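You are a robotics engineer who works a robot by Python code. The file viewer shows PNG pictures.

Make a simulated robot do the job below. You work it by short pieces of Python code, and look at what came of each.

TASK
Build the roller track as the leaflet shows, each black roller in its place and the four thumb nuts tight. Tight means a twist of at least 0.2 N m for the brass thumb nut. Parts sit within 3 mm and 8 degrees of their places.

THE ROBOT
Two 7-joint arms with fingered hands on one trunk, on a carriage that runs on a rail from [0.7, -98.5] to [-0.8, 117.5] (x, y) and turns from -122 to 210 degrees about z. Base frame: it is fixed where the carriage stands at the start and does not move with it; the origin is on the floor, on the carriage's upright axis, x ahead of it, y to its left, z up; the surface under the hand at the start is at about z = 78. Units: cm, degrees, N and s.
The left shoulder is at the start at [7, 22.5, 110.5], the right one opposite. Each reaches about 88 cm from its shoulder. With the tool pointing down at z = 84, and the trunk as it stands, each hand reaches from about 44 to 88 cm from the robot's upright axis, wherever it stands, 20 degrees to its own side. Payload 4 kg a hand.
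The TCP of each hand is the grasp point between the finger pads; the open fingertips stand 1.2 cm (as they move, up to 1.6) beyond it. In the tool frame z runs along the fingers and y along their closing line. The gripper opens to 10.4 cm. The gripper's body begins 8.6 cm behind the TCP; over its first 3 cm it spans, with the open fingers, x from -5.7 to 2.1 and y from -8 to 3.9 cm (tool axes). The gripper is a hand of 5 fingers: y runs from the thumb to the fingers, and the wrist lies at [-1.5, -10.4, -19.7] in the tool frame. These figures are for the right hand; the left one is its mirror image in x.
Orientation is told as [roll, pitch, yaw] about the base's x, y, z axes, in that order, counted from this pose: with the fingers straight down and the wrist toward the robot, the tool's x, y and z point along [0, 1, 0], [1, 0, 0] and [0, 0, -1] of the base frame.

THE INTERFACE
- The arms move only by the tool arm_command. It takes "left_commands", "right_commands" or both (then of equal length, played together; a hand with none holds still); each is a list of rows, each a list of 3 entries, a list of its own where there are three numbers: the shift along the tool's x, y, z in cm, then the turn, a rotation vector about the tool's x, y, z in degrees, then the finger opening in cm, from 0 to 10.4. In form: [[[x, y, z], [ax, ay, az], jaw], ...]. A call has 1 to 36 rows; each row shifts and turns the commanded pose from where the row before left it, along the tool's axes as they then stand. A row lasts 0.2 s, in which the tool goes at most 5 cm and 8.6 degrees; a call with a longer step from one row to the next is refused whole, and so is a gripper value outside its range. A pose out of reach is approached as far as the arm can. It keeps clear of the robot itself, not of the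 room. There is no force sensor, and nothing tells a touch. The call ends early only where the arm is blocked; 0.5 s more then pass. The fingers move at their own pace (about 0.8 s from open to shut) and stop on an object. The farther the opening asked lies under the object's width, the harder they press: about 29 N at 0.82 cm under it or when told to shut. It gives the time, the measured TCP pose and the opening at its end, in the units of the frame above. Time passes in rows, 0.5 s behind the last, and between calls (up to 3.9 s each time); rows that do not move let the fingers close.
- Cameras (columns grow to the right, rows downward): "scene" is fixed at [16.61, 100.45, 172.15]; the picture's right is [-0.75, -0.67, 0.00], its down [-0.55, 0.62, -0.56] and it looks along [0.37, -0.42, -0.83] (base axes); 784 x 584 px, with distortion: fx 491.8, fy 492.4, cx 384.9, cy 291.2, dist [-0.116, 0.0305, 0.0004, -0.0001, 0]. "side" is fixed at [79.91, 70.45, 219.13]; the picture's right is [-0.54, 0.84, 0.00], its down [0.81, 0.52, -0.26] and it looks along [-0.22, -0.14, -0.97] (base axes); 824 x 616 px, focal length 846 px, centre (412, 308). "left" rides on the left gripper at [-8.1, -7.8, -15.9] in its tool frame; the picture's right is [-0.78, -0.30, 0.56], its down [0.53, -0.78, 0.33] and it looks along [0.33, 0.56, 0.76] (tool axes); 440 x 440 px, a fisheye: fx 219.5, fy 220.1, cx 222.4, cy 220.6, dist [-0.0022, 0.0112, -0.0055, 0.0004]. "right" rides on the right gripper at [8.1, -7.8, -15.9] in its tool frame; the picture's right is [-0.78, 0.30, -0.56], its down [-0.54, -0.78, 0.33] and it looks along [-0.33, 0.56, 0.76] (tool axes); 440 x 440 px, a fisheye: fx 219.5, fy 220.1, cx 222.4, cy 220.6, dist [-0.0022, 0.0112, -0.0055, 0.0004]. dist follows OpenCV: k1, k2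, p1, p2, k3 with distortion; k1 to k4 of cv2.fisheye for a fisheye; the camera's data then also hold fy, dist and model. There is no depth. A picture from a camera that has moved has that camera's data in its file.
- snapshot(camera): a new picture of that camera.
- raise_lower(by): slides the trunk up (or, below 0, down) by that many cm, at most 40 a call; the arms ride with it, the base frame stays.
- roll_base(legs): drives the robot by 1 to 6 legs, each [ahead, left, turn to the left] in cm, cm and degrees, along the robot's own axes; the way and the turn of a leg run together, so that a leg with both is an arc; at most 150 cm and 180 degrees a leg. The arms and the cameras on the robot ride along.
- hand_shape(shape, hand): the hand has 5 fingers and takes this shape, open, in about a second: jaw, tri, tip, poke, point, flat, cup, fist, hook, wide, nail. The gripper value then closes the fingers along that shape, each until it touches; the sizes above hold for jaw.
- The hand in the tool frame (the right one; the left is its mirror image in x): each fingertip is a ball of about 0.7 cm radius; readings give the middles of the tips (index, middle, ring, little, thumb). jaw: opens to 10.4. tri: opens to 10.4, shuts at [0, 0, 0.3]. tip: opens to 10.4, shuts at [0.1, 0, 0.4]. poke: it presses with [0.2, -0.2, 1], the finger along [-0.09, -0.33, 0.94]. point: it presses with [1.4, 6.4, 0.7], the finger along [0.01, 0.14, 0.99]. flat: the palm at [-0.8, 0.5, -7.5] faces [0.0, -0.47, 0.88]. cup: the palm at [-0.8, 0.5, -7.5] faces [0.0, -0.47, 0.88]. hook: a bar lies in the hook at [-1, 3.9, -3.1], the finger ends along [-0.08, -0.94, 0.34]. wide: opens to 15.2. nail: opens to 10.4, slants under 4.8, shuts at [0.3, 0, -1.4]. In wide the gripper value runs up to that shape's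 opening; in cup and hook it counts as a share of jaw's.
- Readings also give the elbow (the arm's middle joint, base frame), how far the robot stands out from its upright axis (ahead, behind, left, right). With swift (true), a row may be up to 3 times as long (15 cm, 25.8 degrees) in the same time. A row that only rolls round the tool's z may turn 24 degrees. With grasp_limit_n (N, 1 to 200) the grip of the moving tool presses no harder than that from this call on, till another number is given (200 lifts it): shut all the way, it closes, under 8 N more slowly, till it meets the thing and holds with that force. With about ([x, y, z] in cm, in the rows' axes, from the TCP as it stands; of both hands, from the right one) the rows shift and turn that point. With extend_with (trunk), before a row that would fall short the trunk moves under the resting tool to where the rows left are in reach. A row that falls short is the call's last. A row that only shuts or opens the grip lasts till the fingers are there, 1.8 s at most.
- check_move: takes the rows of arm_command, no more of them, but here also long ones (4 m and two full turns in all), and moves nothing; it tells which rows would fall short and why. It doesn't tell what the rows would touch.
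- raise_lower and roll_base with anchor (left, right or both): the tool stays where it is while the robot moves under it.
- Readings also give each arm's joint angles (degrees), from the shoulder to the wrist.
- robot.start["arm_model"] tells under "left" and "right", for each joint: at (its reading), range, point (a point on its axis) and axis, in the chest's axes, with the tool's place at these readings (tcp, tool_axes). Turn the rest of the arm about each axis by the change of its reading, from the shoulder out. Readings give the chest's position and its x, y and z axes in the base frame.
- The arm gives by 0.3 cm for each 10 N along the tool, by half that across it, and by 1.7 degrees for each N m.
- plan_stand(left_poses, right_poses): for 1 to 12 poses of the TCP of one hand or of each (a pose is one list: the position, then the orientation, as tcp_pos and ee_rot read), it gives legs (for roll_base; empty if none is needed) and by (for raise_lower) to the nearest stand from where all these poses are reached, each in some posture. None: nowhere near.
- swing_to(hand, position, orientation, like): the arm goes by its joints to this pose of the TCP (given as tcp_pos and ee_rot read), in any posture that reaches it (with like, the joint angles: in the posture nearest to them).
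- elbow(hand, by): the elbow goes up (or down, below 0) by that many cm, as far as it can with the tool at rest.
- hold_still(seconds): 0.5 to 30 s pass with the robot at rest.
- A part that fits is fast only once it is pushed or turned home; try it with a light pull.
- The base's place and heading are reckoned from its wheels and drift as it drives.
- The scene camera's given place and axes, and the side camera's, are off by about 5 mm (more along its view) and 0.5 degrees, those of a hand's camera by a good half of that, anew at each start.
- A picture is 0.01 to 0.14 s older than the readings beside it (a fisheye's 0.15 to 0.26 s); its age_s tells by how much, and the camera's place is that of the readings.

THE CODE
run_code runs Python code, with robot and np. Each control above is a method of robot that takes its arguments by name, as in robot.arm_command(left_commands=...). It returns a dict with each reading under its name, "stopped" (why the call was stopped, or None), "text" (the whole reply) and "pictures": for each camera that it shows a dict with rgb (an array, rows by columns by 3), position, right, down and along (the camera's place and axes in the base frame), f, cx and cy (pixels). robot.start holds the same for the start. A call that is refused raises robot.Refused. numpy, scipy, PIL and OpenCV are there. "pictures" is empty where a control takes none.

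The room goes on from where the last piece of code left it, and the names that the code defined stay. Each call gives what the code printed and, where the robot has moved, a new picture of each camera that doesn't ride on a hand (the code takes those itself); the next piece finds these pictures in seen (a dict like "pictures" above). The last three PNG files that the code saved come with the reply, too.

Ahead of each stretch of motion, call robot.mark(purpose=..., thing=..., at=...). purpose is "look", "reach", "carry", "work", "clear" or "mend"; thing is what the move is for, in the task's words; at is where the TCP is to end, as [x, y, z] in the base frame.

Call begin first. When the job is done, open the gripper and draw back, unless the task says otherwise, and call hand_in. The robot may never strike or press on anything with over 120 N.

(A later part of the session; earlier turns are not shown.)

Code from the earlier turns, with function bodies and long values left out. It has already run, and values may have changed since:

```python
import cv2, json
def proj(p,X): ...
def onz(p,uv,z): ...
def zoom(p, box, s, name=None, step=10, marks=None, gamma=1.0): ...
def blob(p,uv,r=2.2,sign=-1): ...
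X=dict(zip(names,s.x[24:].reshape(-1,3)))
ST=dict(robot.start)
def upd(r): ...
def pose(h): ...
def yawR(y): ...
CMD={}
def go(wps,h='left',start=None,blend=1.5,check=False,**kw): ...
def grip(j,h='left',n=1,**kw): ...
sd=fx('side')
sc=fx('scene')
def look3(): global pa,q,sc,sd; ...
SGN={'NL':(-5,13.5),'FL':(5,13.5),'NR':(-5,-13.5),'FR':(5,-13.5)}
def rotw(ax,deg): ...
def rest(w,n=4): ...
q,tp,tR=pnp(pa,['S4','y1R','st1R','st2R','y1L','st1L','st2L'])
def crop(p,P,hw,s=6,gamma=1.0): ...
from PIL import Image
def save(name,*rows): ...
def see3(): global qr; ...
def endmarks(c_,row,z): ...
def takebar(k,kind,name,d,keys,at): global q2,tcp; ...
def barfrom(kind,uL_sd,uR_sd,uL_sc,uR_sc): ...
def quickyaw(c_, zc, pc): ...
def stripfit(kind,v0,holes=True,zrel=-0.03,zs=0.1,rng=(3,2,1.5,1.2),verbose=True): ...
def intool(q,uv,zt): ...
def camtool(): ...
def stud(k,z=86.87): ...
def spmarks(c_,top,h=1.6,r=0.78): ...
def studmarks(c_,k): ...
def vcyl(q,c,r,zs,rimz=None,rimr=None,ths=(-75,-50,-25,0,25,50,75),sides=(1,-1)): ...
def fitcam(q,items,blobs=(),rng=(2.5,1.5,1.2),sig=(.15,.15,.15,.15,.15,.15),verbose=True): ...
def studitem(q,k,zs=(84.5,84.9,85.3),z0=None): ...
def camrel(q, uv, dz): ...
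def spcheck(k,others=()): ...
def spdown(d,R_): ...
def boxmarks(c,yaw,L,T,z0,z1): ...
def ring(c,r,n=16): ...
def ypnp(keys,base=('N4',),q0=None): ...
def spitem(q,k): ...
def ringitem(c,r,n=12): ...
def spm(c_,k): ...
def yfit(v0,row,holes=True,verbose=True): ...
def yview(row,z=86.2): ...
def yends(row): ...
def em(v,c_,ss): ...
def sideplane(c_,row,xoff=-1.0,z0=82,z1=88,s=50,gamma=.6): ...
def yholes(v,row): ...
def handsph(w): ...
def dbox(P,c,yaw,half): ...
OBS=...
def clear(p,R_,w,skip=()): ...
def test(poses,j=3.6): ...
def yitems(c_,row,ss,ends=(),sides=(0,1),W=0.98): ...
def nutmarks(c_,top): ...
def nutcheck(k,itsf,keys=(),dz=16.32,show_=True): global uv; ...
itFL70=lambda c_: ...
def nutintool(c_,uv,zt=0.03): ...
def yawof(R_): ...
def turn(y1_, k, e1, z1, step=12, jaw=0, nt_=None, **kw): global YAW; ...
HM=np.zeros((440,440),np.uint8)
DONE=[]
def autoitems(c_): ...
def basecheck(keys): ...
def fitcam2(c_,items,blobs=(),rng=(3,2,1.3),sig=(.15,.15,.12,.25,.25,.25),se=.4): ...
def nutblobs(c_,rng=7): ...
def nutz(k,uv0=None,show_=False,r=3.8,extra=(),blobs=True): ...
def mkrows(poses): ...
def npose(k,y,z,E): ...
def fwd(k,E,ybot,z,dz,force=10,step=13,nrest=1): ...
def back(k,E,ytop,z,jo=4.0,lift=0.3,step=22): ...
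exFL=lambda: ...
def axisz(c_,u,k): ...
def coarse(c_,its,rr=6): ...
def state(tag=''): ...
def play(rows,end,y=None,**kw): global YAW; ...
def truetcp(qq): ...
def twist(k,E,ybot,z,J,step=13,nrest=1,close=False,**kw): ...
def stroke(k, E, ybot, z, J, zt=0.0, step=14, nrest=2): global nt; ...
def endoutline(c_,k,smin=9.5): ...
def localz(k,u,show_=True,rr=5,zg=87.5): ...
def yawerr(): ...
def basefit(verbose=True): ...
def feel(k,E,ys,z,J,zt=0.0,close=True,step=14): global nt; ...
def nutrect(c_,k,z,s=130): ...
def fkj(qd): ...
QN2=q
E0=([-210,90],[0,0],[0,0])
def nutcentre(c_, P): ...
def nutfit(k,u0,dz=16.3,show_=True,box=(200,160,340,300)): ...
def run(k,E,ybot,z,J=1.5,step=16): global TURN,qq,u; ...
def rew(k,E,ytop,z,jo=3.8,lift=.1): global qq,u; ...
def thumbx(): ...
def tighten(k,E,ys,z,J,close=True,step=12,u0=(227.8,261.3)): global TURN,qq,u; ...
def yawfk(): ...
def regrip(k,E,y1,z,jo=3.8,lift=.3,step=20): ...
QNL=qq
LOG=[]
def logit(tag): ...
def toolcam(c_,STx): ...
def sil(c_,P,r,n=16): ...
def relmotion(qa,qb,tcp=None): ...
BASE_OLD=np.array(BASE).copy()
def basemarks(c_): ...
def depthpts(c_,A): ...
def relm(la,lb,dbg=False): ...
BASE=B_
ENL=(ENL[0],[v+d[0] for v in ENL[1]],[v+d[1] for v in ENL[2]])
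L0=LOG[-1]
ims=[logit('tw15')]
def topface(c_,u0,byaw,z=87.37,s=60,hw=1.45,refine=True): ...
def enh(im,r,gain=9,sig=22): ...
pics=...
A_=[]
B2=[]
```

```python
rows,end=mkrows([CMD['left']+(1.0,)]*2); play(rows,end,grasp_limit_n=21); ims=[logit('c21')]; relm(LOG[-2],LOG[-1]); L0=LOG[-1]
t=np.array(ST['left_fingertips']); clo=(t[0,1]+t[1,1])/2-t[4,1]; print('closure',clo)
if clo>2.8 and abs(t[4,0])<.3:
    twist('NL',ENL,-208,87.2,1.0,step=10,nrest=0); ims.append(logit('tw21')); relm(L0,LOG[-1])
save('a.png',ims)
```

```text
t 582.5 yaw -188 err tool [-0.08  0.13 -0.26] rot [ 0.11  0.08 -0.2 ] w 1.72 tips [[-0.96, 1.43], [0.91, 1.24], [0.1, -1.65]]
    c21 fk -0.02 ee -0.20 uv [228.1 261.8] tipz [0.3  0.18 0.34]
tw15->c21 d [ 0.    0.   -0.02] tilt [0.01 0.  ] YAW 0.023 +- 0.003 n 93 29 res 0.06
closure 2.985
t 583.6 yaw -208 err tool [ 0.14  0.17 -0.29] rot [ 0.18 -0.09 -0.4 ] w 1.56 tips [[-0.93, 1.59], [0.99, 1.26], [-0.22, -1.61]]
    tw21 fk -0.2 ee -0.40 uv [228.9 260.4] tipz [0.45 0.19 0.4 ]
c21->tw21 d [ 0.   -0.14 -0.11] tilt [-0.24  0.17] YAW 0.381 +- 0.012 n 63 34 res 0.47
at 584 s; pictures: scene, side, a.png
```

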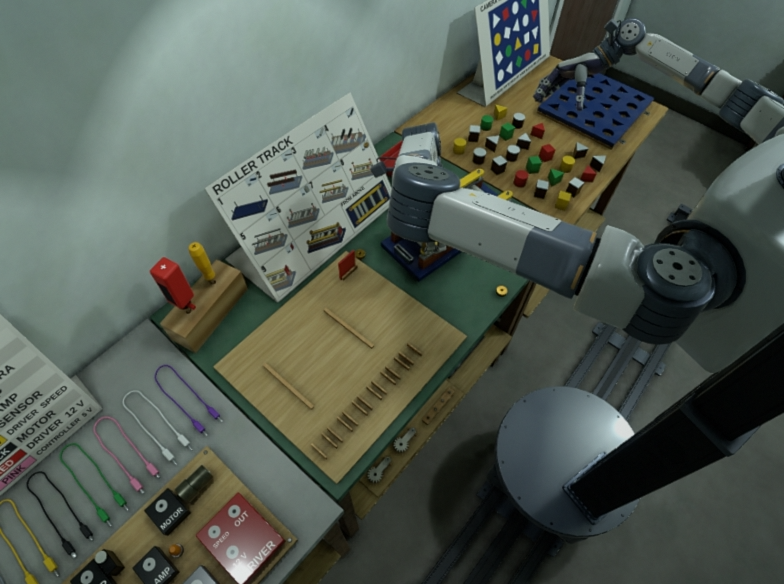

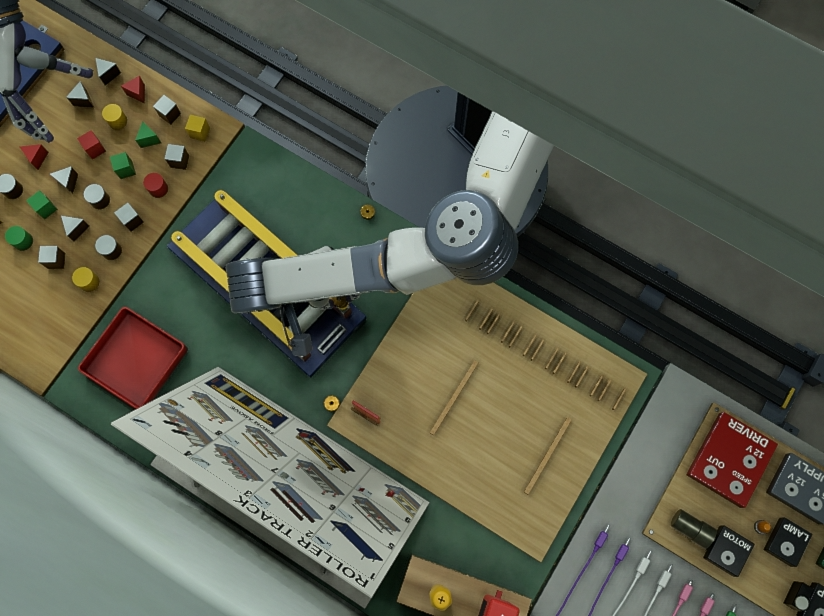

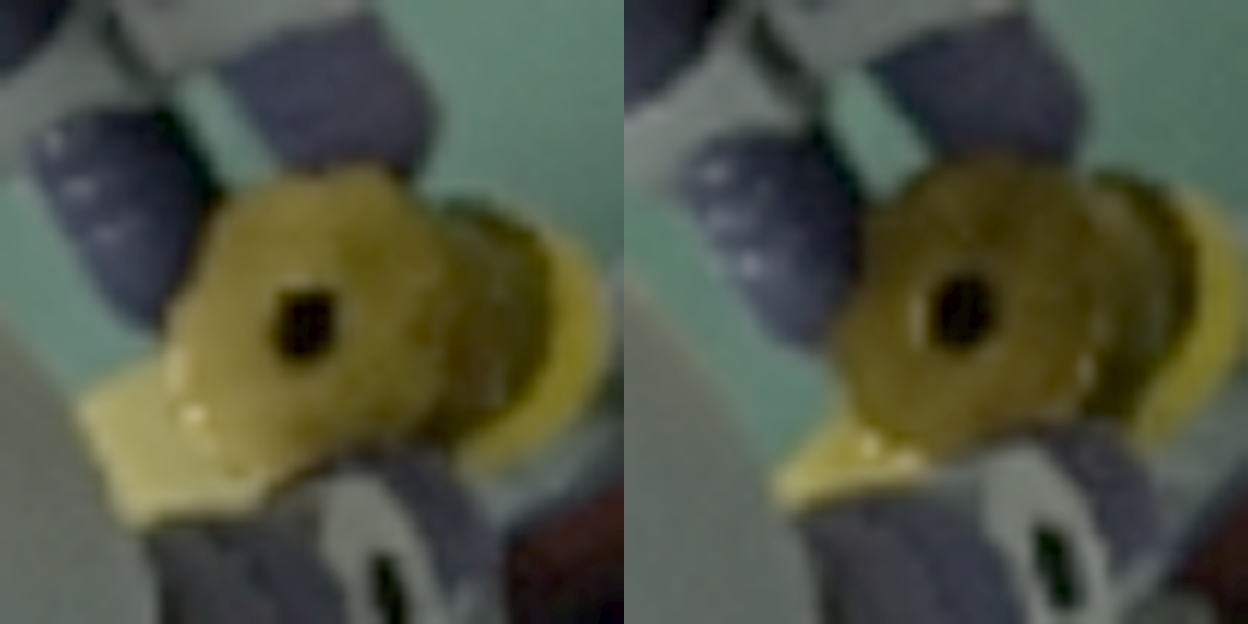

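```python
upd(robot.hold_still(seconds=.5)); state(); ims=[logit('held21')]; relm(LOG[-2],LOG[-1])
rows,end=mkrows([CMD['left']+(3.4,)]*2); play(rows,end); ims.append(logit('open')); relm(LOG[-2],LOG[-1])
save('b.png',ims)
def faces(idx,by=None,name='a.png'):
    A_=[];B2=[]
    for i in idx:
        im,r=topface(LOG[i][2],(227.5,262),BASE[2] if by is None else by,s=50); a=np.clip(255*(np.clip(im,0,255)/np.percentile(im[r<1],98))**.9*.9,0,255).astype(np.uint8).copy(); cv2.putText(a,'%d %s'%(i,LOG[i][0]),(2,12),0,.4,(255,0,255)); A_.append(a); B2.append(enh(im,r,sig=18,gain=7))
    save(name,A_,B2); im=Image.open(name); im.resize((im.width*2,im.height*2),Image.BICUBIC).save(name)
faces(range(17,len(LOG)))
```

```text
yaw -208 err tool [ 0.13  0.17 -0.29] rot [ 0.14  0.04 -0.3 ] w 1.56 tips [[-0.93, 1.59], [0.99, 1.26], [-0.22, -1.61]]
    held21 fk -0.04 ee -0.30 uv [228.8 260.5] tipz [0.45 0.19 0.4 ]
tw21->held21 d [ 0.01  0.01 -0.01] tilt [ 0.16 -0.09] YAW -0.277 +- 0.004 n 84 51 res 0.14
t 585.8 yaw -208 err tool [-0.14  0.17 -0.3 ] rot [ 0.14  0.04 -0.3 ] w 3.41 tips [[-0.91, 2.38], [0.9, 2.5], [-0.05, -2.57]]
    open fk 0.05 ee -0.30 uv [227.4 261.9] tipz [0.43 0.35 0.28]
held21->open d [0.01 0.15 0.01] tilt [-0.   -0.05] YAW 0.001 +- 0.004 n 87 48 res 0.13
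at 586 s; pictures: scene, side, b.png, a.png
```

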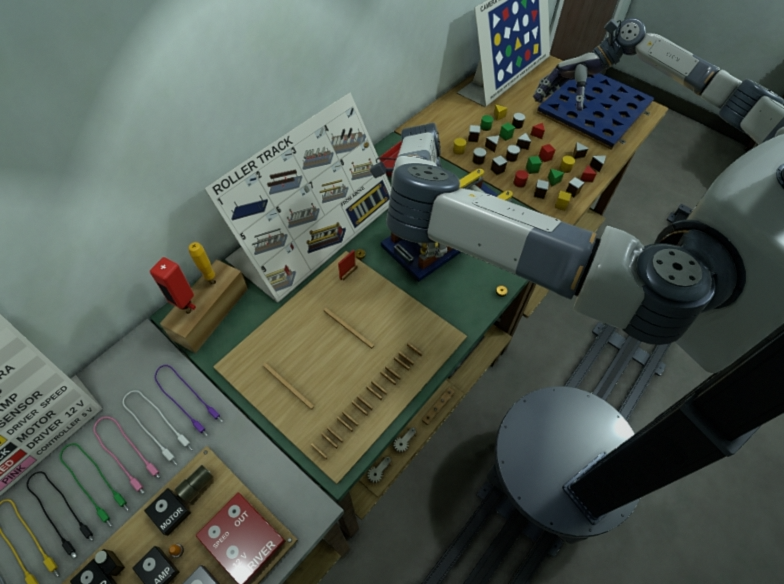

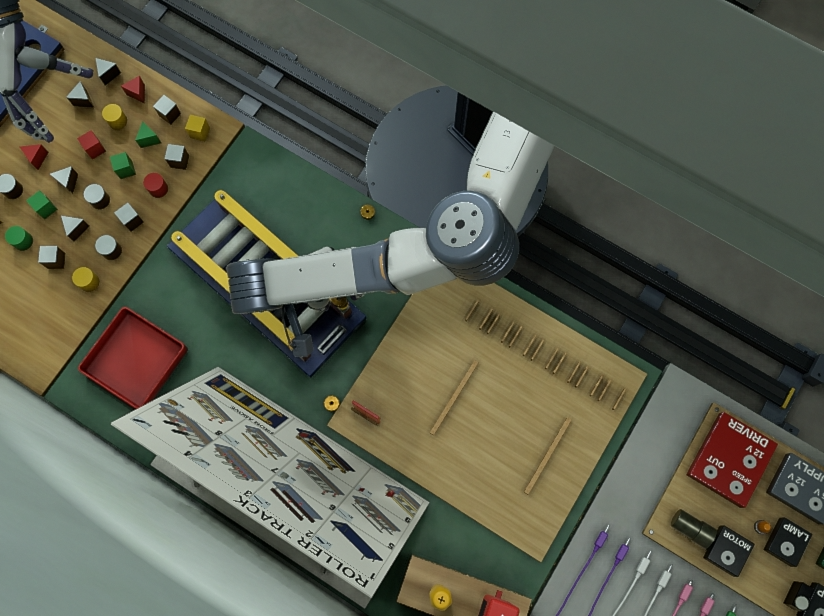

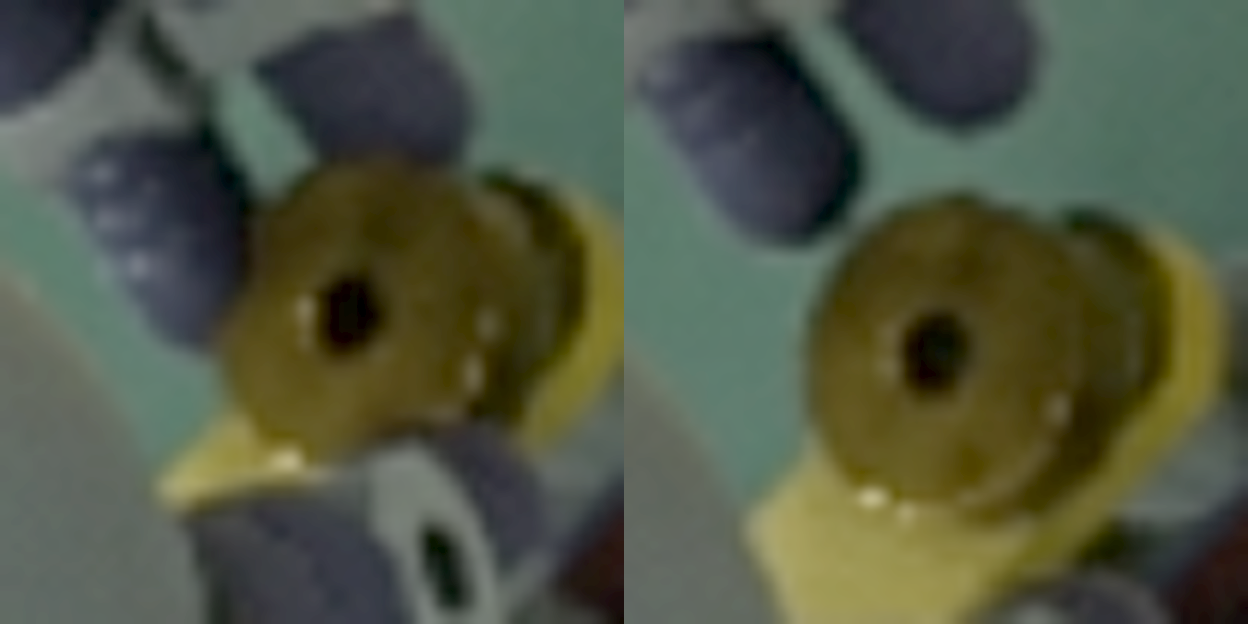

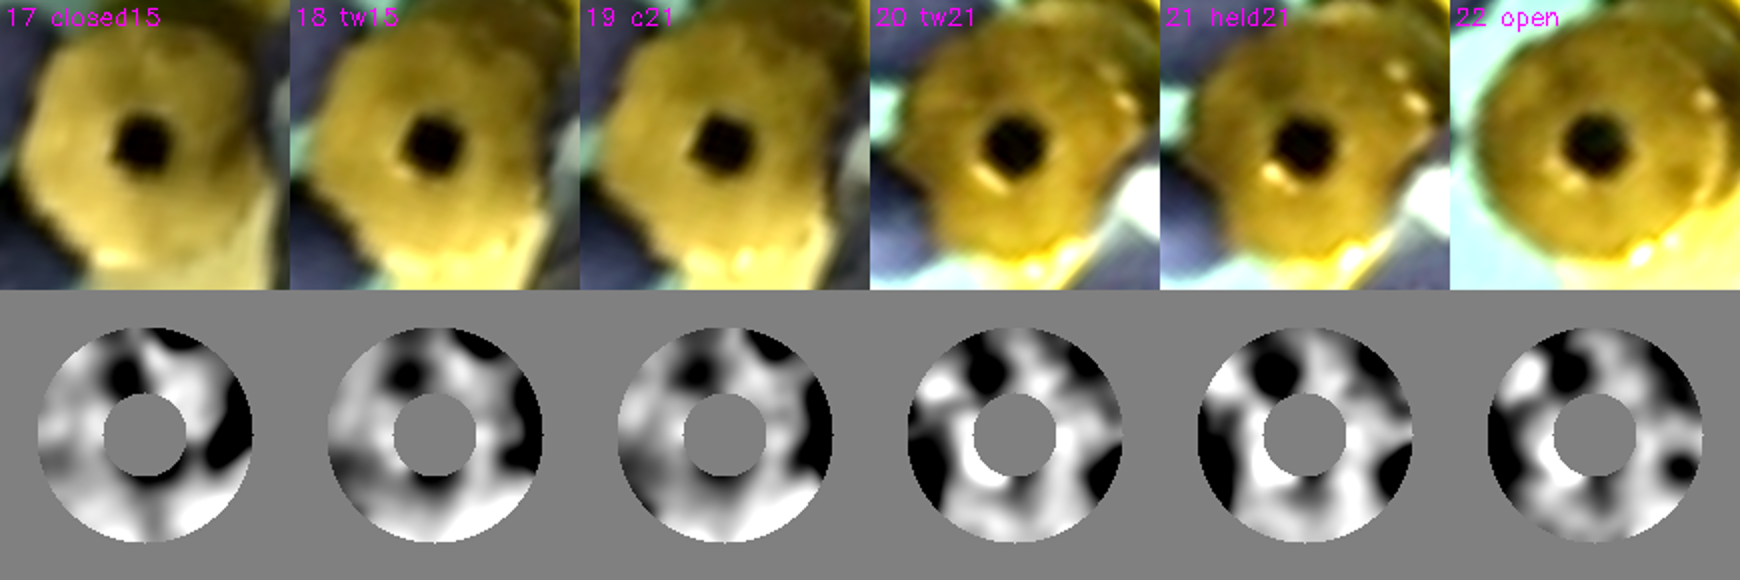

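```python
p,R_=CMD['left']; p1=p+[0,0,-.15]
rows,end=mkrows([(p1,R_,1.0),(p1,R_,1.0),(p1,R_,1.0)]); play(rows,end,grasp_limit_n=5); ims=[logit('c5')]; L0=LOG[-1]
p2=p1+[0,0,.5]
rows,end=mkrows([(p1+[0,0,.25],R_,1.0),(p2,R_,1.0),(p2,R_,1.0)]); play(rows,end); ims.append(logit('pull')); relm(L0,LOG[-1])
upd(robot.hold_still(seconds=.8)); logit('held'); relm(LOG[-2],LOG[-1])
rows,end=mkrows([CMD['left']+(3.4,)]*2); play(rows,end); ims.append(logit('open')); relm(LOG[-2],LOG[-1])
save('a.png',[cv2.resize(a,None,fx=.9,fy=.9) for a in ims])
```

```text
t 586.9 yaw -208 err tool [-0.11  0.2  -0.22] rot [ 0.14  0.04 -0.3 ] w 1.99 tips [[-0.9, 1.62], [0.88, 1.7], [0.0, -1.71]]
    c5 fk 0.01 ee -0.30 uv [226.4 261.2] tipz [0.44 0.48 0.37]
t 587.8 yaw -208 err tool [-0.07  0.16 -0.01] rot [ 0.14  0.04 -0.2 ] w 1.91 tips [[-0.9, 1.62], [0.85, 1.56], [0.01, -1.66]]
    pull fk 0.07 ee -0.20 uv [228. 262.] tipz [0.44 0.31 0.3 ]
c5->pull d [ 0.04  0.02 -0.23] tilt [-0.04  0.04] YAW 0.012 +- 0.004 n 86 50 res 0.13
    held fk 0.07 ee -0.30 uv [228.1 262. ] tipz [0.44 0.35 0.3 ]
pull->held d [ 0.01 -0.    0.01] tilt [0.01 0.  ] YAW -0.008 +- 0.003 n 84 51 res 0.06
t 590.1 yaw -208 err tool [-0.09  0.06 -0.25] rot [ 0.14  0.04 -0.3 ] w 3.37 tips [[-0.91, 2.32], [0.92, 2.39], [-0.02, -2.61]]
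    open fk -0.05 ee -0.30 uv [229.4 262.4] tipz [0.46 0.42 0.37]
held->open d [-0.05 -0.    0.2 ] tilt [-0.01 -0.04] YAW -0.002 +- 0.003 n 87 53 res 0.09
at 590 s; pictures: scene, side, a.png
```

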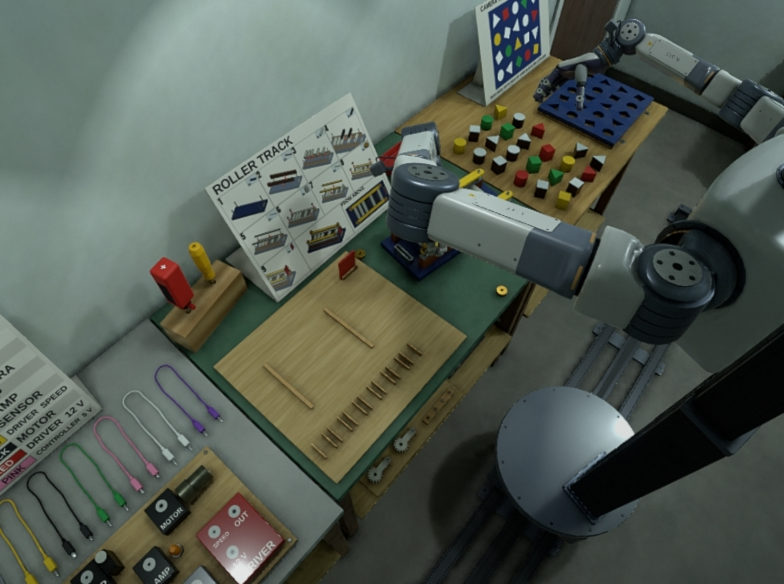

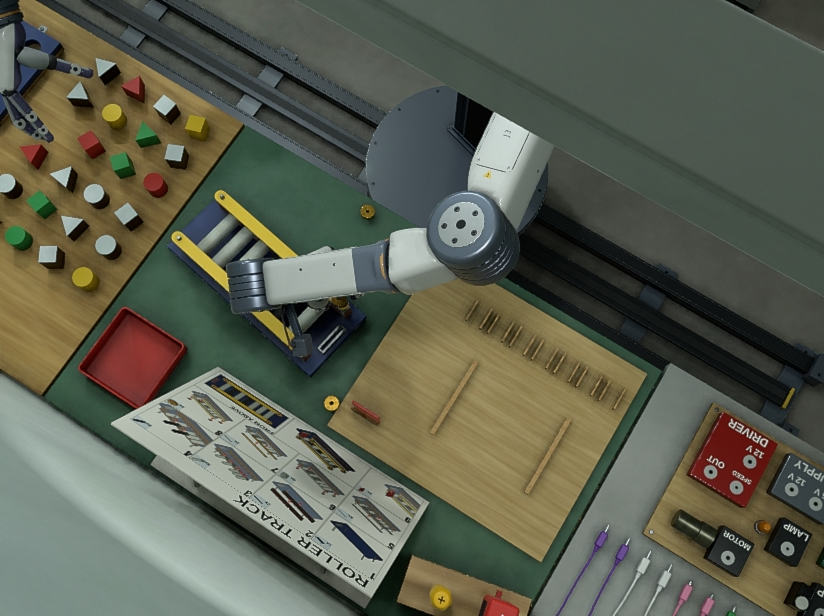

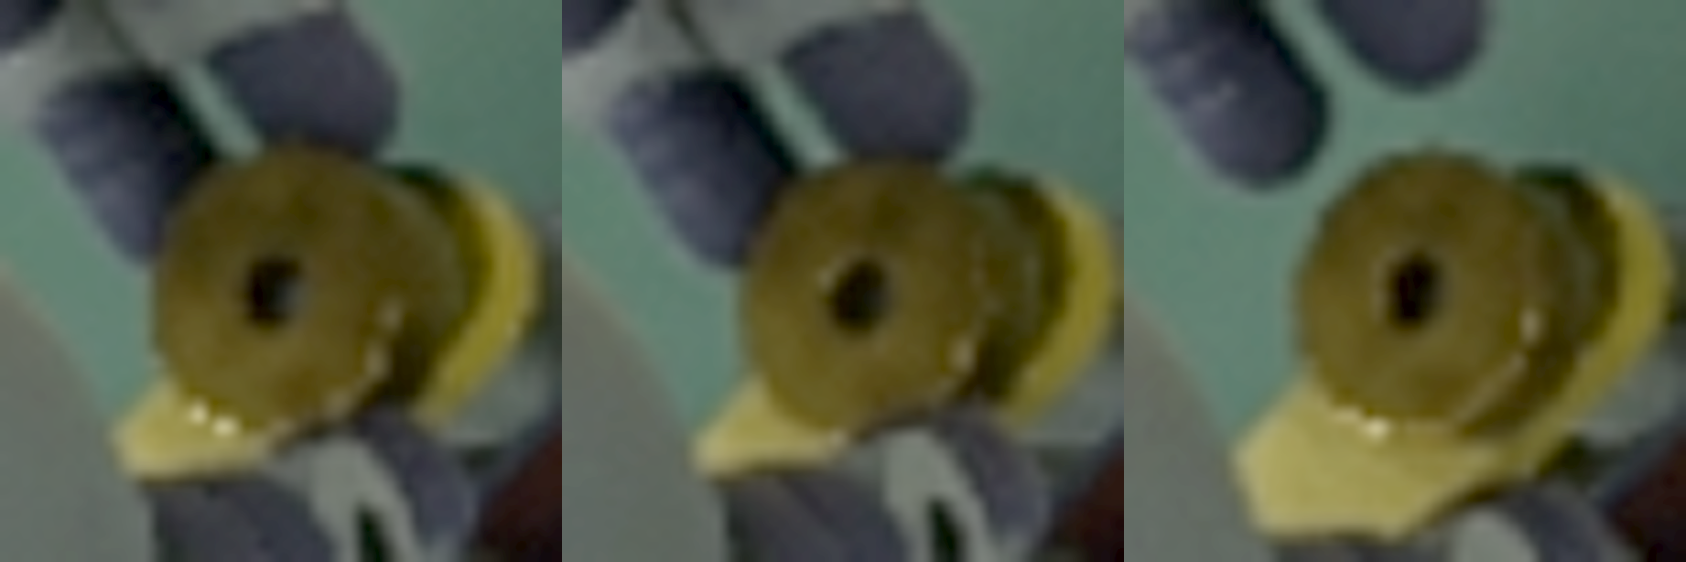

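```python
DONE.append('NL')
def setobs():
    for k in ('FL','FR','NL','NR'): OBS[k]=(np.r_[stud(k)[:2],86.8],0,[1.2,1.2,.65])
    OBS['base']=([BASE[0],BASE[1],79],BASE[2],[7,17,1]); Rb_=rotw([0,0,1],BASE[2])
    OBS['F']=(np.array([BASE[0],BASE[1],83.1])+Rb_@[5,0,0],BASE[2],[1,15,3.1]); OBS['N']=(np.array([BASE[0],BASE[1],83.1])+Rb_@[-5,0,0],BASE[2],[1,15,3.1])
BASE=basefit(); setobs(); print({k:stud(k).round(2) for k in SGN})
p0,R0_=CMD['left']; N=X['N1'].copy(); print(onz(sd,blob(sd,proj(sd,N),2),79.21))
wps=[(p0+[0,0,2.3],yawR(-205),3.7,1.6),(np.array([47.,38.,90.]),yawR(-160),3.7,3),(np.array([39.,35.,85.]),yawR(-112),3.7,3),(np.r_[N[:2],81.4],yawR(-105),3.7,1.6)]; wps+=rest(wps[-1],4)
go(wps,start=CMD['left'],check=True)
for y in (-120,-105,-90): print(y,clear(np.r_[N[:2],79.1],yawR(y),3.7))
base_=[(w[0],w[1]) for w in wps[:4]]+[(np.array([44.,26.,90.]),yawR(-55))]
for ytop in (70,80,90):
    print('NR',ytop); test(base_+[(stud('NR',89),yawR(30)),(stud('NR',87.4),yawR(ytop))])
test(base_+[(stud('NR',89),yawR(30)),(stud('NR',87.4),yawR(70))]+[(stud('NR',87.4),yawR(y)) for y in (0,-70,-140,-190,-205,-215)])
```

```text
base [57.96 26.87 -9.66] [38, 34] was [57.98 26.87 -9.75]
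{'NL': array([55.3 , 41.02, 86.87]), 'FL': array([65.16, 39.34, 86.87]), 'NR': array([50.77, 14.4 , 86.87]), 'FR': array([60.63, 12.73, 86.87])}
[37.58 34.61 79.21]
19 every row is in reach
left fingertips at the last pose, as now bent (base frame): [[36.0, 32.7, 81.3], [37.7, 32.2, 81.3], [40.1, 34.7, 87.4], [41.2, 34.6, 87.9], [38.2, 37.2, 81.4]]
-120 [('N', 7.91), ('NL', 8.19)]
-105 [('NL', 9.21), ('N', 9.32)]
-90 [('N', 9.38), ('base', 9.75)]
NR 70
every row is in reach

NR 80
every row is in reach

NR 90
every row is in reach

left hand would fall short: row 12, 13 (row 12: the arm would meet the robot's body; short by 0.2 cm and 7.0 degrees; the last pose is in reach with the trunk moved by -5.0 cm; with extend_with the robot looks for a place from which the rows are in reach)
at 590 s; pictures: scene, side
```

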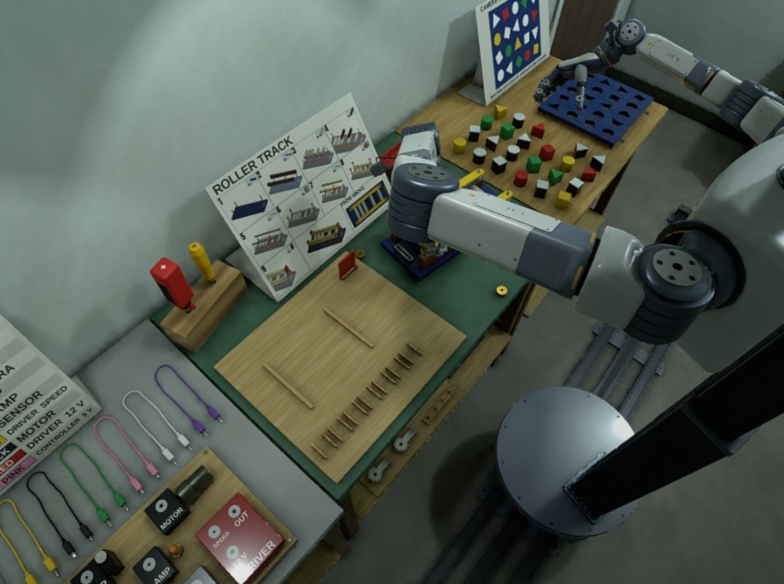

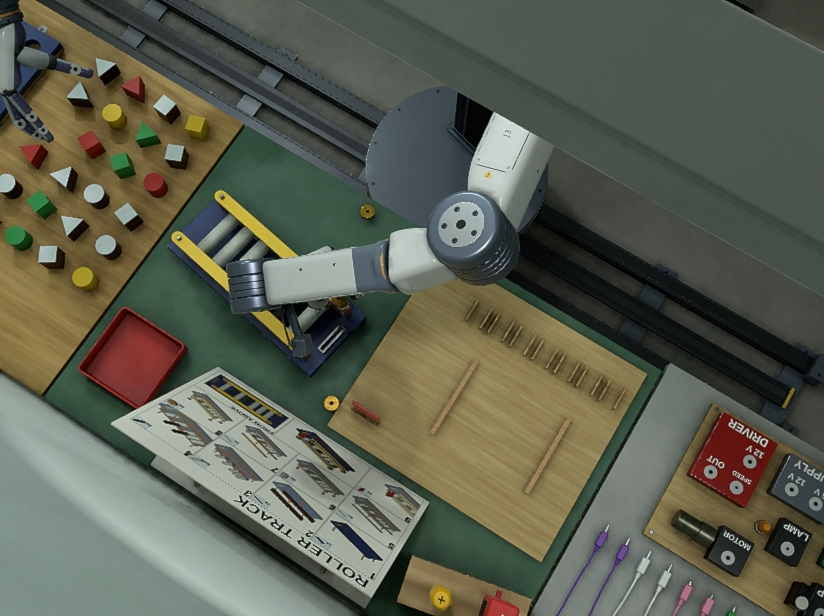

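```python
robot.mark(purpose='reach',thing='brass thumb nut',at=[N[0],N[1],79.1])
go(wps,start=CMD['left']); YAW=-105
see3(); QN1=q; BASE=basefit(); setobs()
u=blob(q,blob(q,proj(q,N),4),3.2); P=onz(q,u,79.21); p,R_=pose('left'); print('uv',u,proj(q,N),'nut',P,'in tool',R_.T@(P-p), nutintool(q,u,2.35))
zoom(q,(40,130,330,350),5,'a.png',step=20,gamma=.7,marks=np.vstack([proj(q,ring(P,1.2,12)),proj(q,np.array([stud(k,87.35) for k in ('FL','NL','NR','FR')]))]))
```

```text
rows 19 err [-0.22  0.06  0.42] [-0.14  0.25 -0.4 ]
t 594.1 stopped None pos [37.37, 34.64, 81.82] rot [-0.2, -0.2, -105.4] w 3.49 q [83.6, 50.1, -124.5, 118.4, 86.1, -23.7, -30.5] elbow [40.86, 71.55, 118.93] chest [-0.27, 33.07, 122.59]
  tips [[-0.96, 2.55, 0.32], [0.93, 2.53, 0.36], [2.52, -0.78, -5.61], [3.53, -0.78, -6.13], [-0.06, -2.61, 0.32]]
right shift [[-0.3400000035762787, -0.2800000011920929], [-0.6200000047683716, -0.2800000011920929], [-0.6899999976158142, -0.25]]
base [57.92 26.88 -9.5 ] [53, 53] was [57.96 26.87 -9.66]
uv [241.38 266.98] [241.21 266.33] nut [37.61 34.64 79.21] in tool [ 0.24 -0.08  2.61] [-0.07 -0.1   2.35]
at 594 s; pictures: scene, side, a.png
```

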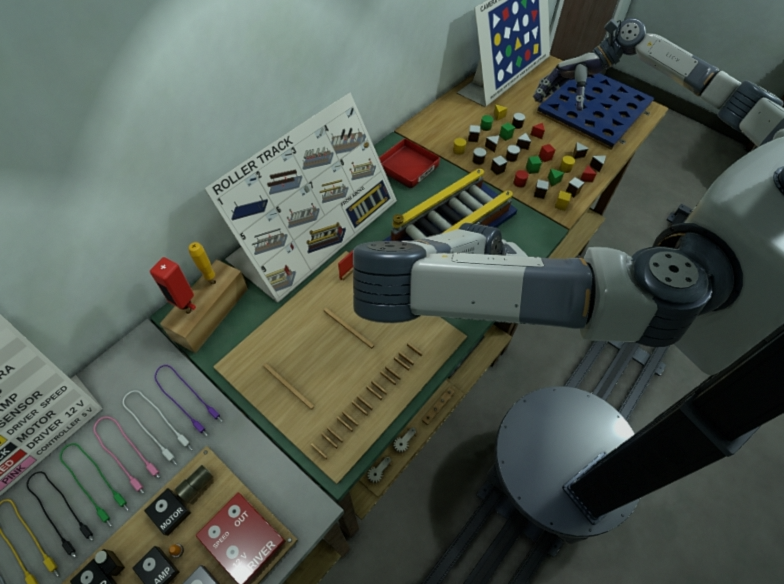

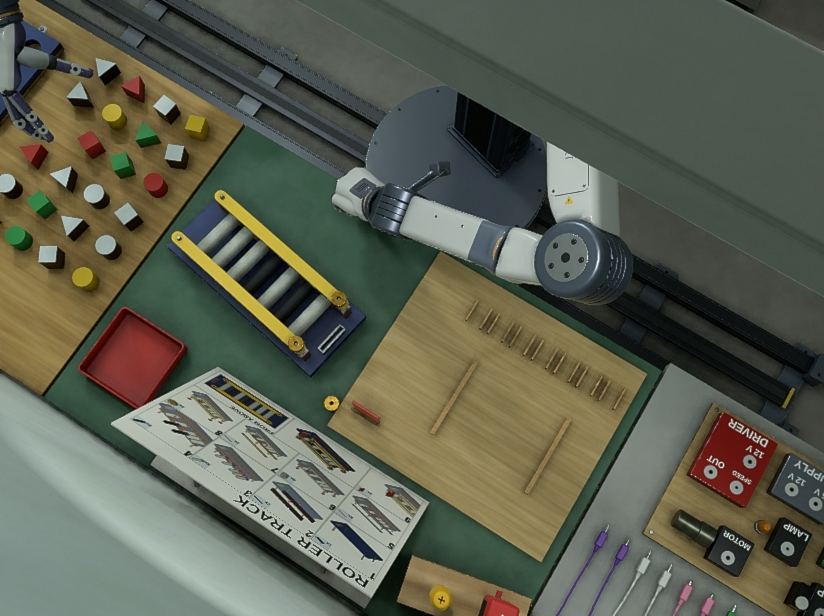

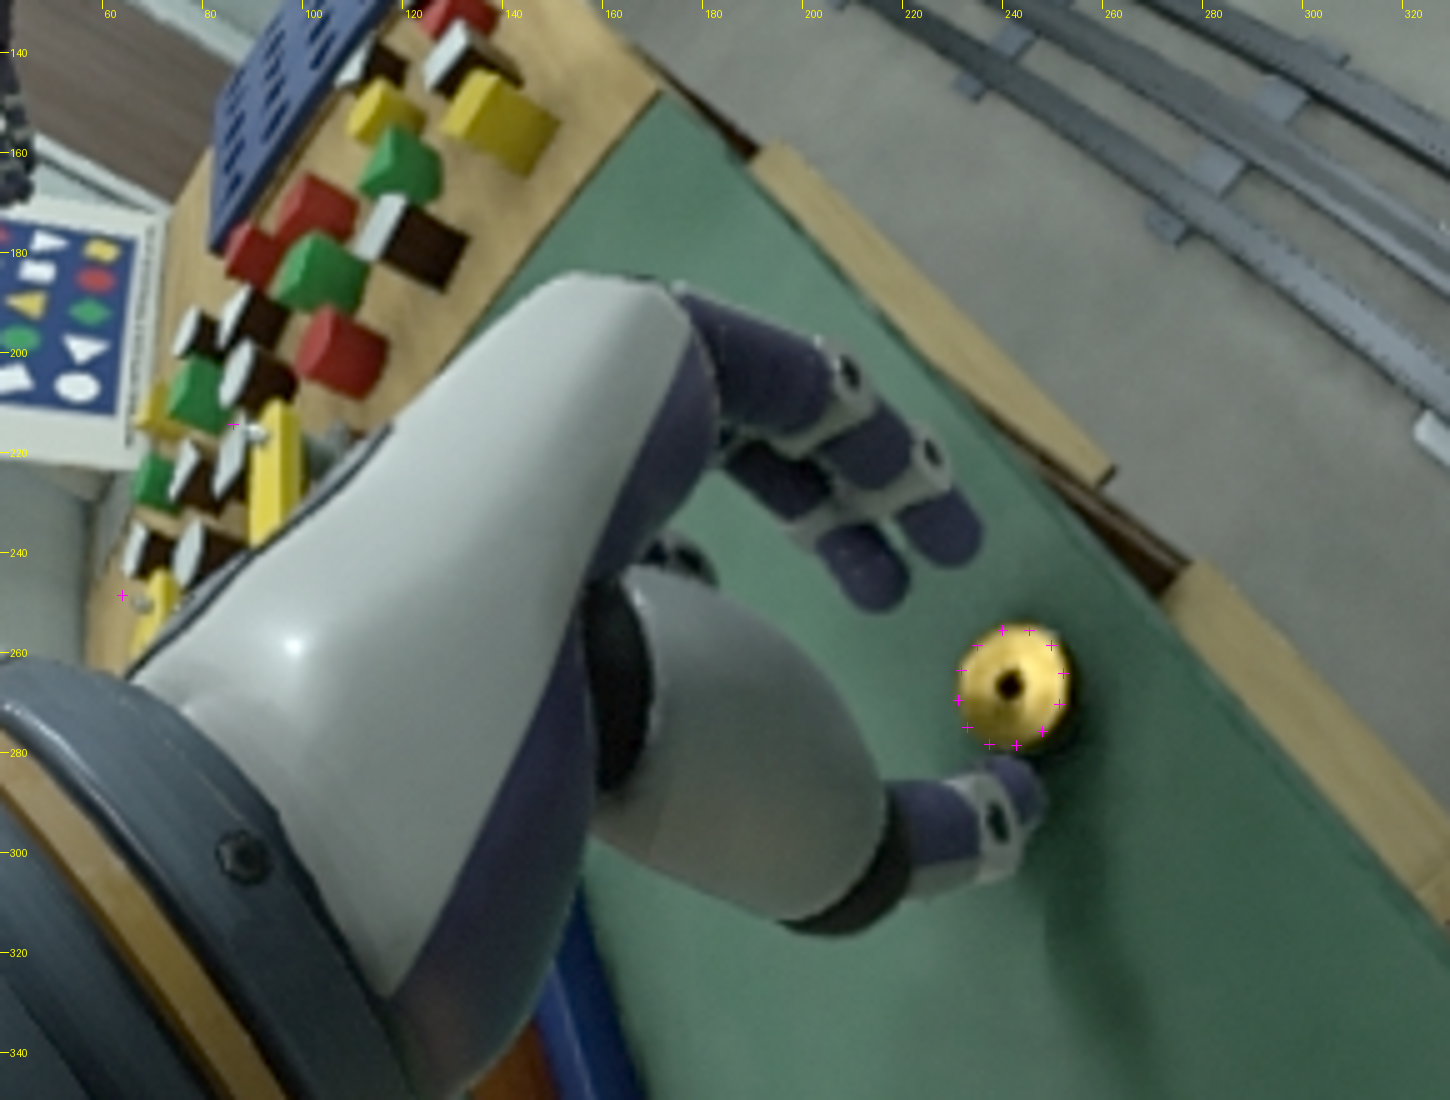

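```python
pc,Rc=CMD['left']; g=pc+Rc@[.05,-.1,0]; g[2]=79.03
go([(g+[0,0,.5],Rc,3.7,1.2),(g,Rc,3.7,.5)],start=CMD['left'],blend=1)
grip(0,grasp_limit_n=8); state()
look3(); u=blob(q,(227.5,261.5),3.8); print(u,nutintool(q,u,0.0)); save('a.png',[crop(q,pose('left')[0],40,7,.6)])
nt=nutintool(q,u,0.0)*[.5,.8,0]; k='NR'; p0,R0_=CMD['left']; ph,Rh=npose(k,70,88.7,E0); print(ph)
wps=[(p0+[0,0,1.2],R0_,0,.7),(p0+[.5,-.6,4.8],yawR(-95),0,1.6),(np.array([43.,26.5,89.5]),yawR(-55),0,2.5),(np.array([48.,17.8,90.4]),yawR(10),0,2.5),(ph+[0,0,1.2],yawR(60),0,2.5),(ph,Rh,0,.8)]
wps+=rest(wps[-1],6)
go(wps,start=CMD['left'],check=True)
```

```text
rows 4 err [-0.13  0.13  0.28] [-0.04  0.22 -0.4 ]
t 595.2 stopped None pos [37.53, 34.79, 79.31] rot [-0.2, -0.1, -105.4] w 3.49 q [80.3, 48.9, -124.7, 115.2, 85.7, -21.7, -32.6] elbow [40.73, 70.76, 117.44] chest [-0.27, 33.06, 122.59]
  tips [[-0.96, 2.55, 0.32], [0.93, 2.53, 0.36], [2.52, -0.78, -5.61], [3.53, -0.78, -6.13], [-0.06, -2.61, 0.32]]
t 596.7 stopped None pos [37.53, 34.79, 79.3] rot [-0.2, -0.2, -105.4] w 1.91 q [80.3, 48.9, -124.7, 115.2, 85.7, -21.7, -32.6] elbow [40.73, 70.76, 117.44] chest [-0.27, 33.05, 122.59]
  tips [[-0.9, 1.59, 0.42], [0.96, 1.7, 0.36], [2.52, -0.7, -6.07], [3.6, -0.76, -6.55], [0.04, -1.71, 0.25]]
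 yaw -105 err tool [-0.16 -0.09 -0.27] rot [-0.14  0.25 -0.4 ] w 1.91 tips [[-0.9, 1.59], [0.96, 1.7], [0.04, -1.71]]
[226.88 262.15] [0.07 0.04 0.  ]
[50.79 14.35 88.7 ]
29 every row is in reach
left fingertips at the last pose, as now bent (base frame): [[52.1, 15.6, 88.5], [50.4, 16.4, 88.5], [48.1, 14.6, 95.0], [47.0, 14.9, 95.5], [50.1, 12.9, 88.6]]
at 597 s; pictures: scene, side, a.png
```

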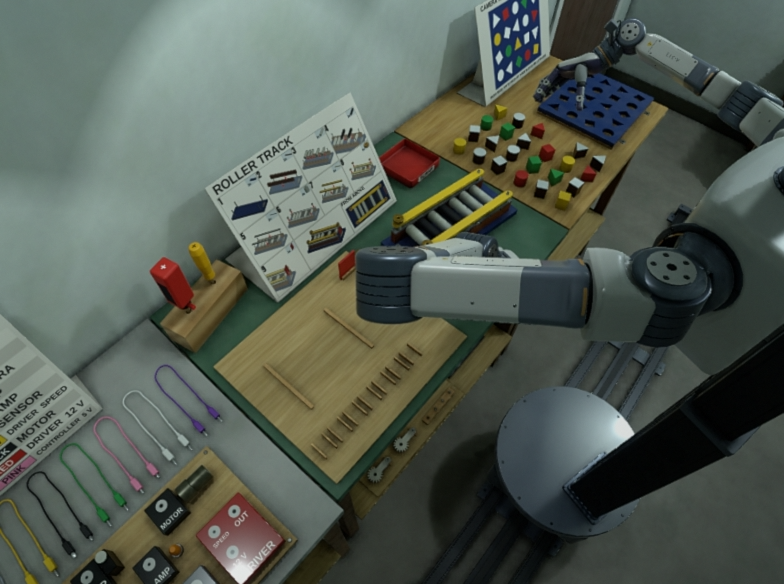

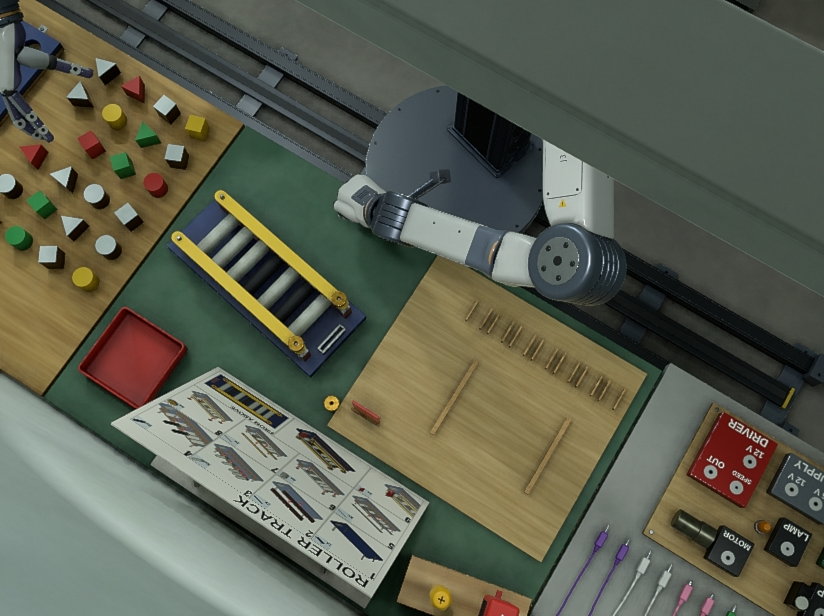

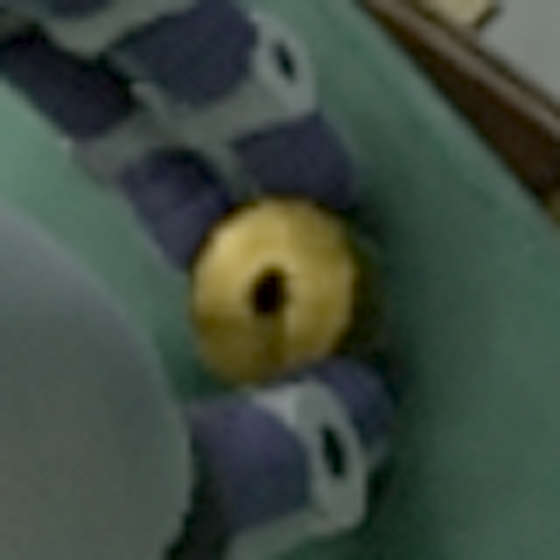

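```python
see3(); BASE=basefit(); SD_FREE=sd
def tipblob(c_,u0):
    im=c_['rgb'].astype(np.float32); x0,y0=np.round(u0).astype(int); w=np.clip(im[y0-3:y0+4,x0-3:x0+4,2]-np.median(im[y0-5:y0+6,x0-5:x0+6,2])-15,0,None); gy,gx=np.mgrid[-3:4,-3:4]
    return np.array([x0+(w*gx).sum()/w.sum(),y0+(w*gy).sum()/w.sum()])
ims=[];ims2=[]
for k_ in ('NR','FR','NL','FL'):
    z=87.35 if k_ in DONE else 86.87; s=stud(k_,z); u0=proj(sd,s)
    if k_ not in DONE: u_=tipblob(sd,u0); print(k_,u0,u_,onz(sd,u_,86.87)-s)
    x0=int(u0[0])-11; y0=int(u0[1])-11
    ims.append(np.array(zoom(sd,(x0,y0,x0+22,y0+22),20,marks=np.vstack([[u0],proj(sd,ring(s,1.2,12))]))))
    u0=proj(sc,s); x0=int(u0[0])-11; y0=int(u0[1])-11
    ims2.append(np.array(zoom(sc,(x0,y0,x0+22,y0+22),20,marks=np.vstack([[u0],proj(sc,ring(s,1.2,12))]))))
save('a.png',ims,ims2)
```

```text
right shift [[-0.23999999463558197, -0.20999999344348907], [-0.4699999988079071, -0.23000000417232513], [-0.5199999809265137, -0.1899999976158142]]
base [57.92 26.88 -9.5 ] [53, 53] was [57.92 26.88 -9.5 ]
NR [220.96 195.34] [221.22 194.88] [-0.09 -0.01  0.  ]
FR [177.87 237.13] [178.   236.87] [-0.05 -0.01  0.  ]
at 597 s; pictures: a.png
```

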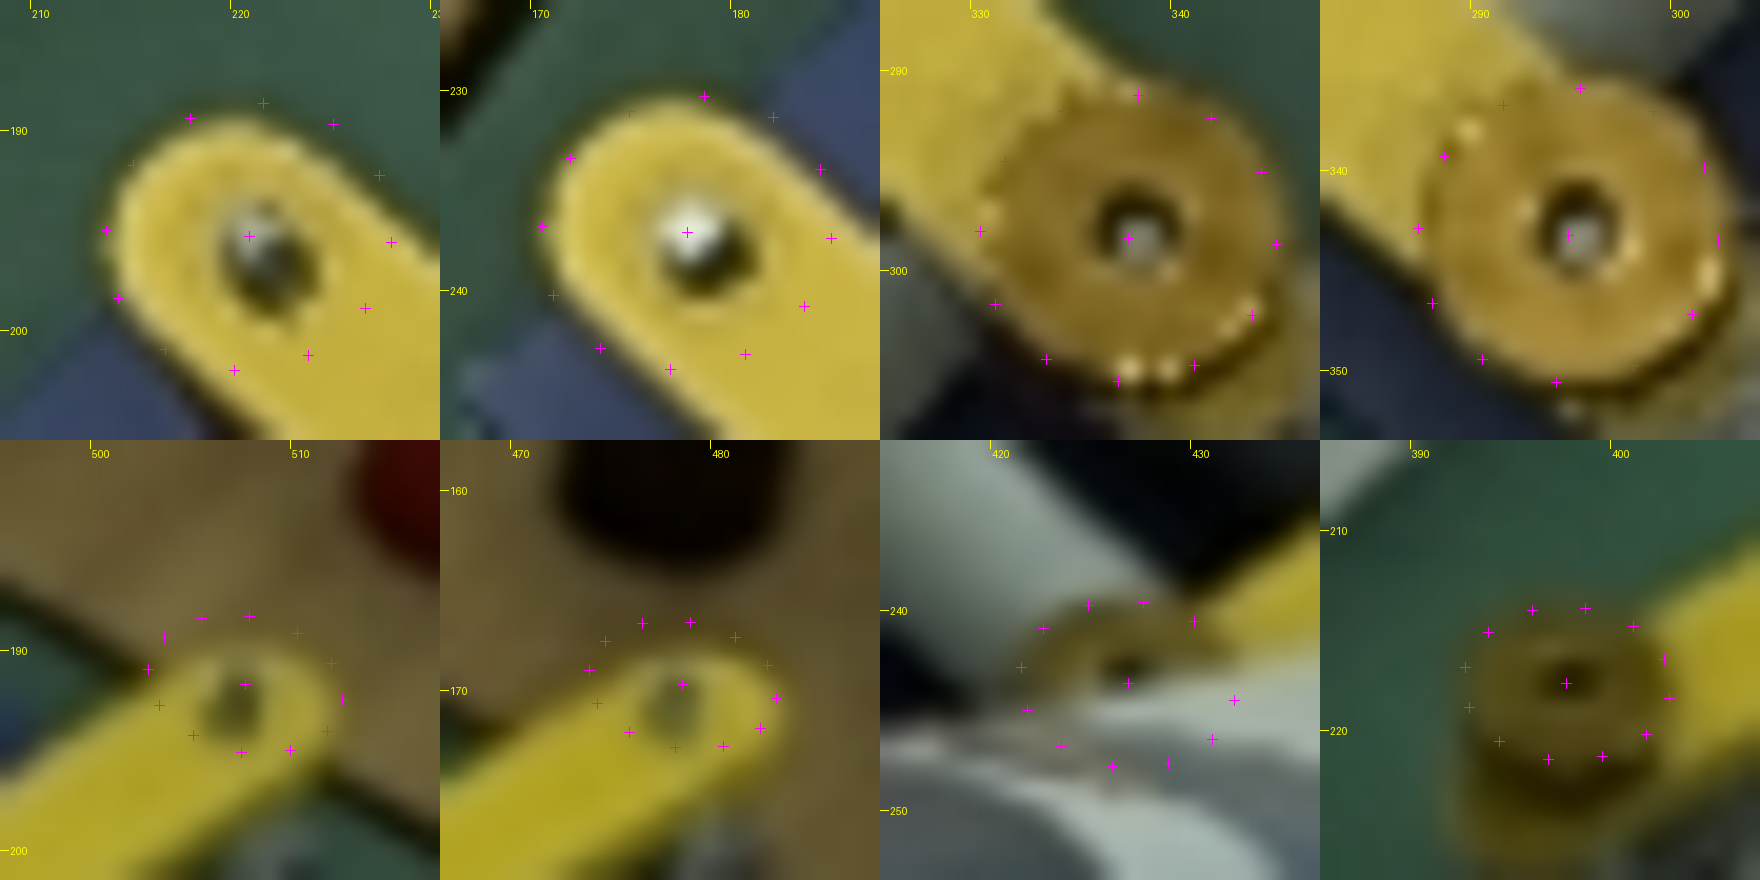

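```python
X.pop('N1'); robot.mark(purpose='carry',thing='brass thumb nut',at=[ph[0],ph[1],87.6])
go(wps,start=CMD['left']); YAW=70
def nutfit(k,u0,dz=16.3,show_=True,box=(200,160,340,300),s_=9):
    its=autoitems(q); bl=nutblobs(q)
    for k_ in DONE:
        Pw,Tn=nutcentre(q,stud(k_,87.37)); uu=proj(q,Pw); ui=np.round(uu).astype(int); ok=(ui>=0).all(1)&(ui<440).all(1); ok[ok]&=HM[ui[ok,1],ui[ok,0]]==0
        if ok.sum()>4 and np.linalg.norm(stud(k_)-q['position'])<30: its.append((Pw[ok],Tn[ok]))
    q2=fitcam2(q,its,bl,sig=(.2,.2,.15,.25,.25,.6)); u=blob(q,u0,3.8)
    print('uv',u.round(2),'rel',(camrel(q2,u,dz)-stud(k,0)).round(2),'axis',axisz(q2,u,k),'tcp',truetcp(q2).round(2),'cmd',CMD['left'][0].round(2))
    if show_: zoom(q,box,s_,'a.png',step=20,gamma=.65,marks=np.vstack([proj(q2,a) for a,b in its]+[proj(q2,ring(camrel(q2,u,dz),1.2,12)),proj(q2,np.array([stud(k_) for k_ in SGN]))]))
    return q2,u
see3(); qq,u=nutfit('NR',(227,262.2),box=(150,60,380,310),s_=6)
```

```text
rows 29 err [0.01 0.17 0.33] [ 0.22  0.02 -0.3 ]
t 602.6 stopped None pos [50.8, 14.52, 89.03] rot [0.1, -0.2, 69.7] w 1.69 q [74.4, -11.1, -92.4, 57.3, 59.8, -115.7, 151.5] elbow [40.53, 36.68, 113.28] chest [-0.31, 32.99, 122.38]
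  tips [[-0.91, 1.42, 0.4], [1.04, 1.66, 0.36], [2.58, -0.38, -6.38], [3.68, -0.51, -7.09], [-0.01, -1.6, 0.26]]
right shift [[-0.23999999463558197, -0.20000000298023224], [-0.5, -0.23999999463558197], [-0.5400000214576721, -0.1599999964237213]]
cam [ 0.12 -0.04 -0.2   0.21  0.05 -0.22] [(10, 0.32), (10, 0.35), (6, 0.15)] [[-5.4, -0.3]]
uv [227.04 261.87] rel [ 0.09  0.32 88.8 ] axis (np.float64(89.16), array([0.2 , 0.09])) tcp [50.89 14.55 88.88] cmd [50.79 14.35 88.7 ]
at 603 s; pictures: scene, side, a.png
```

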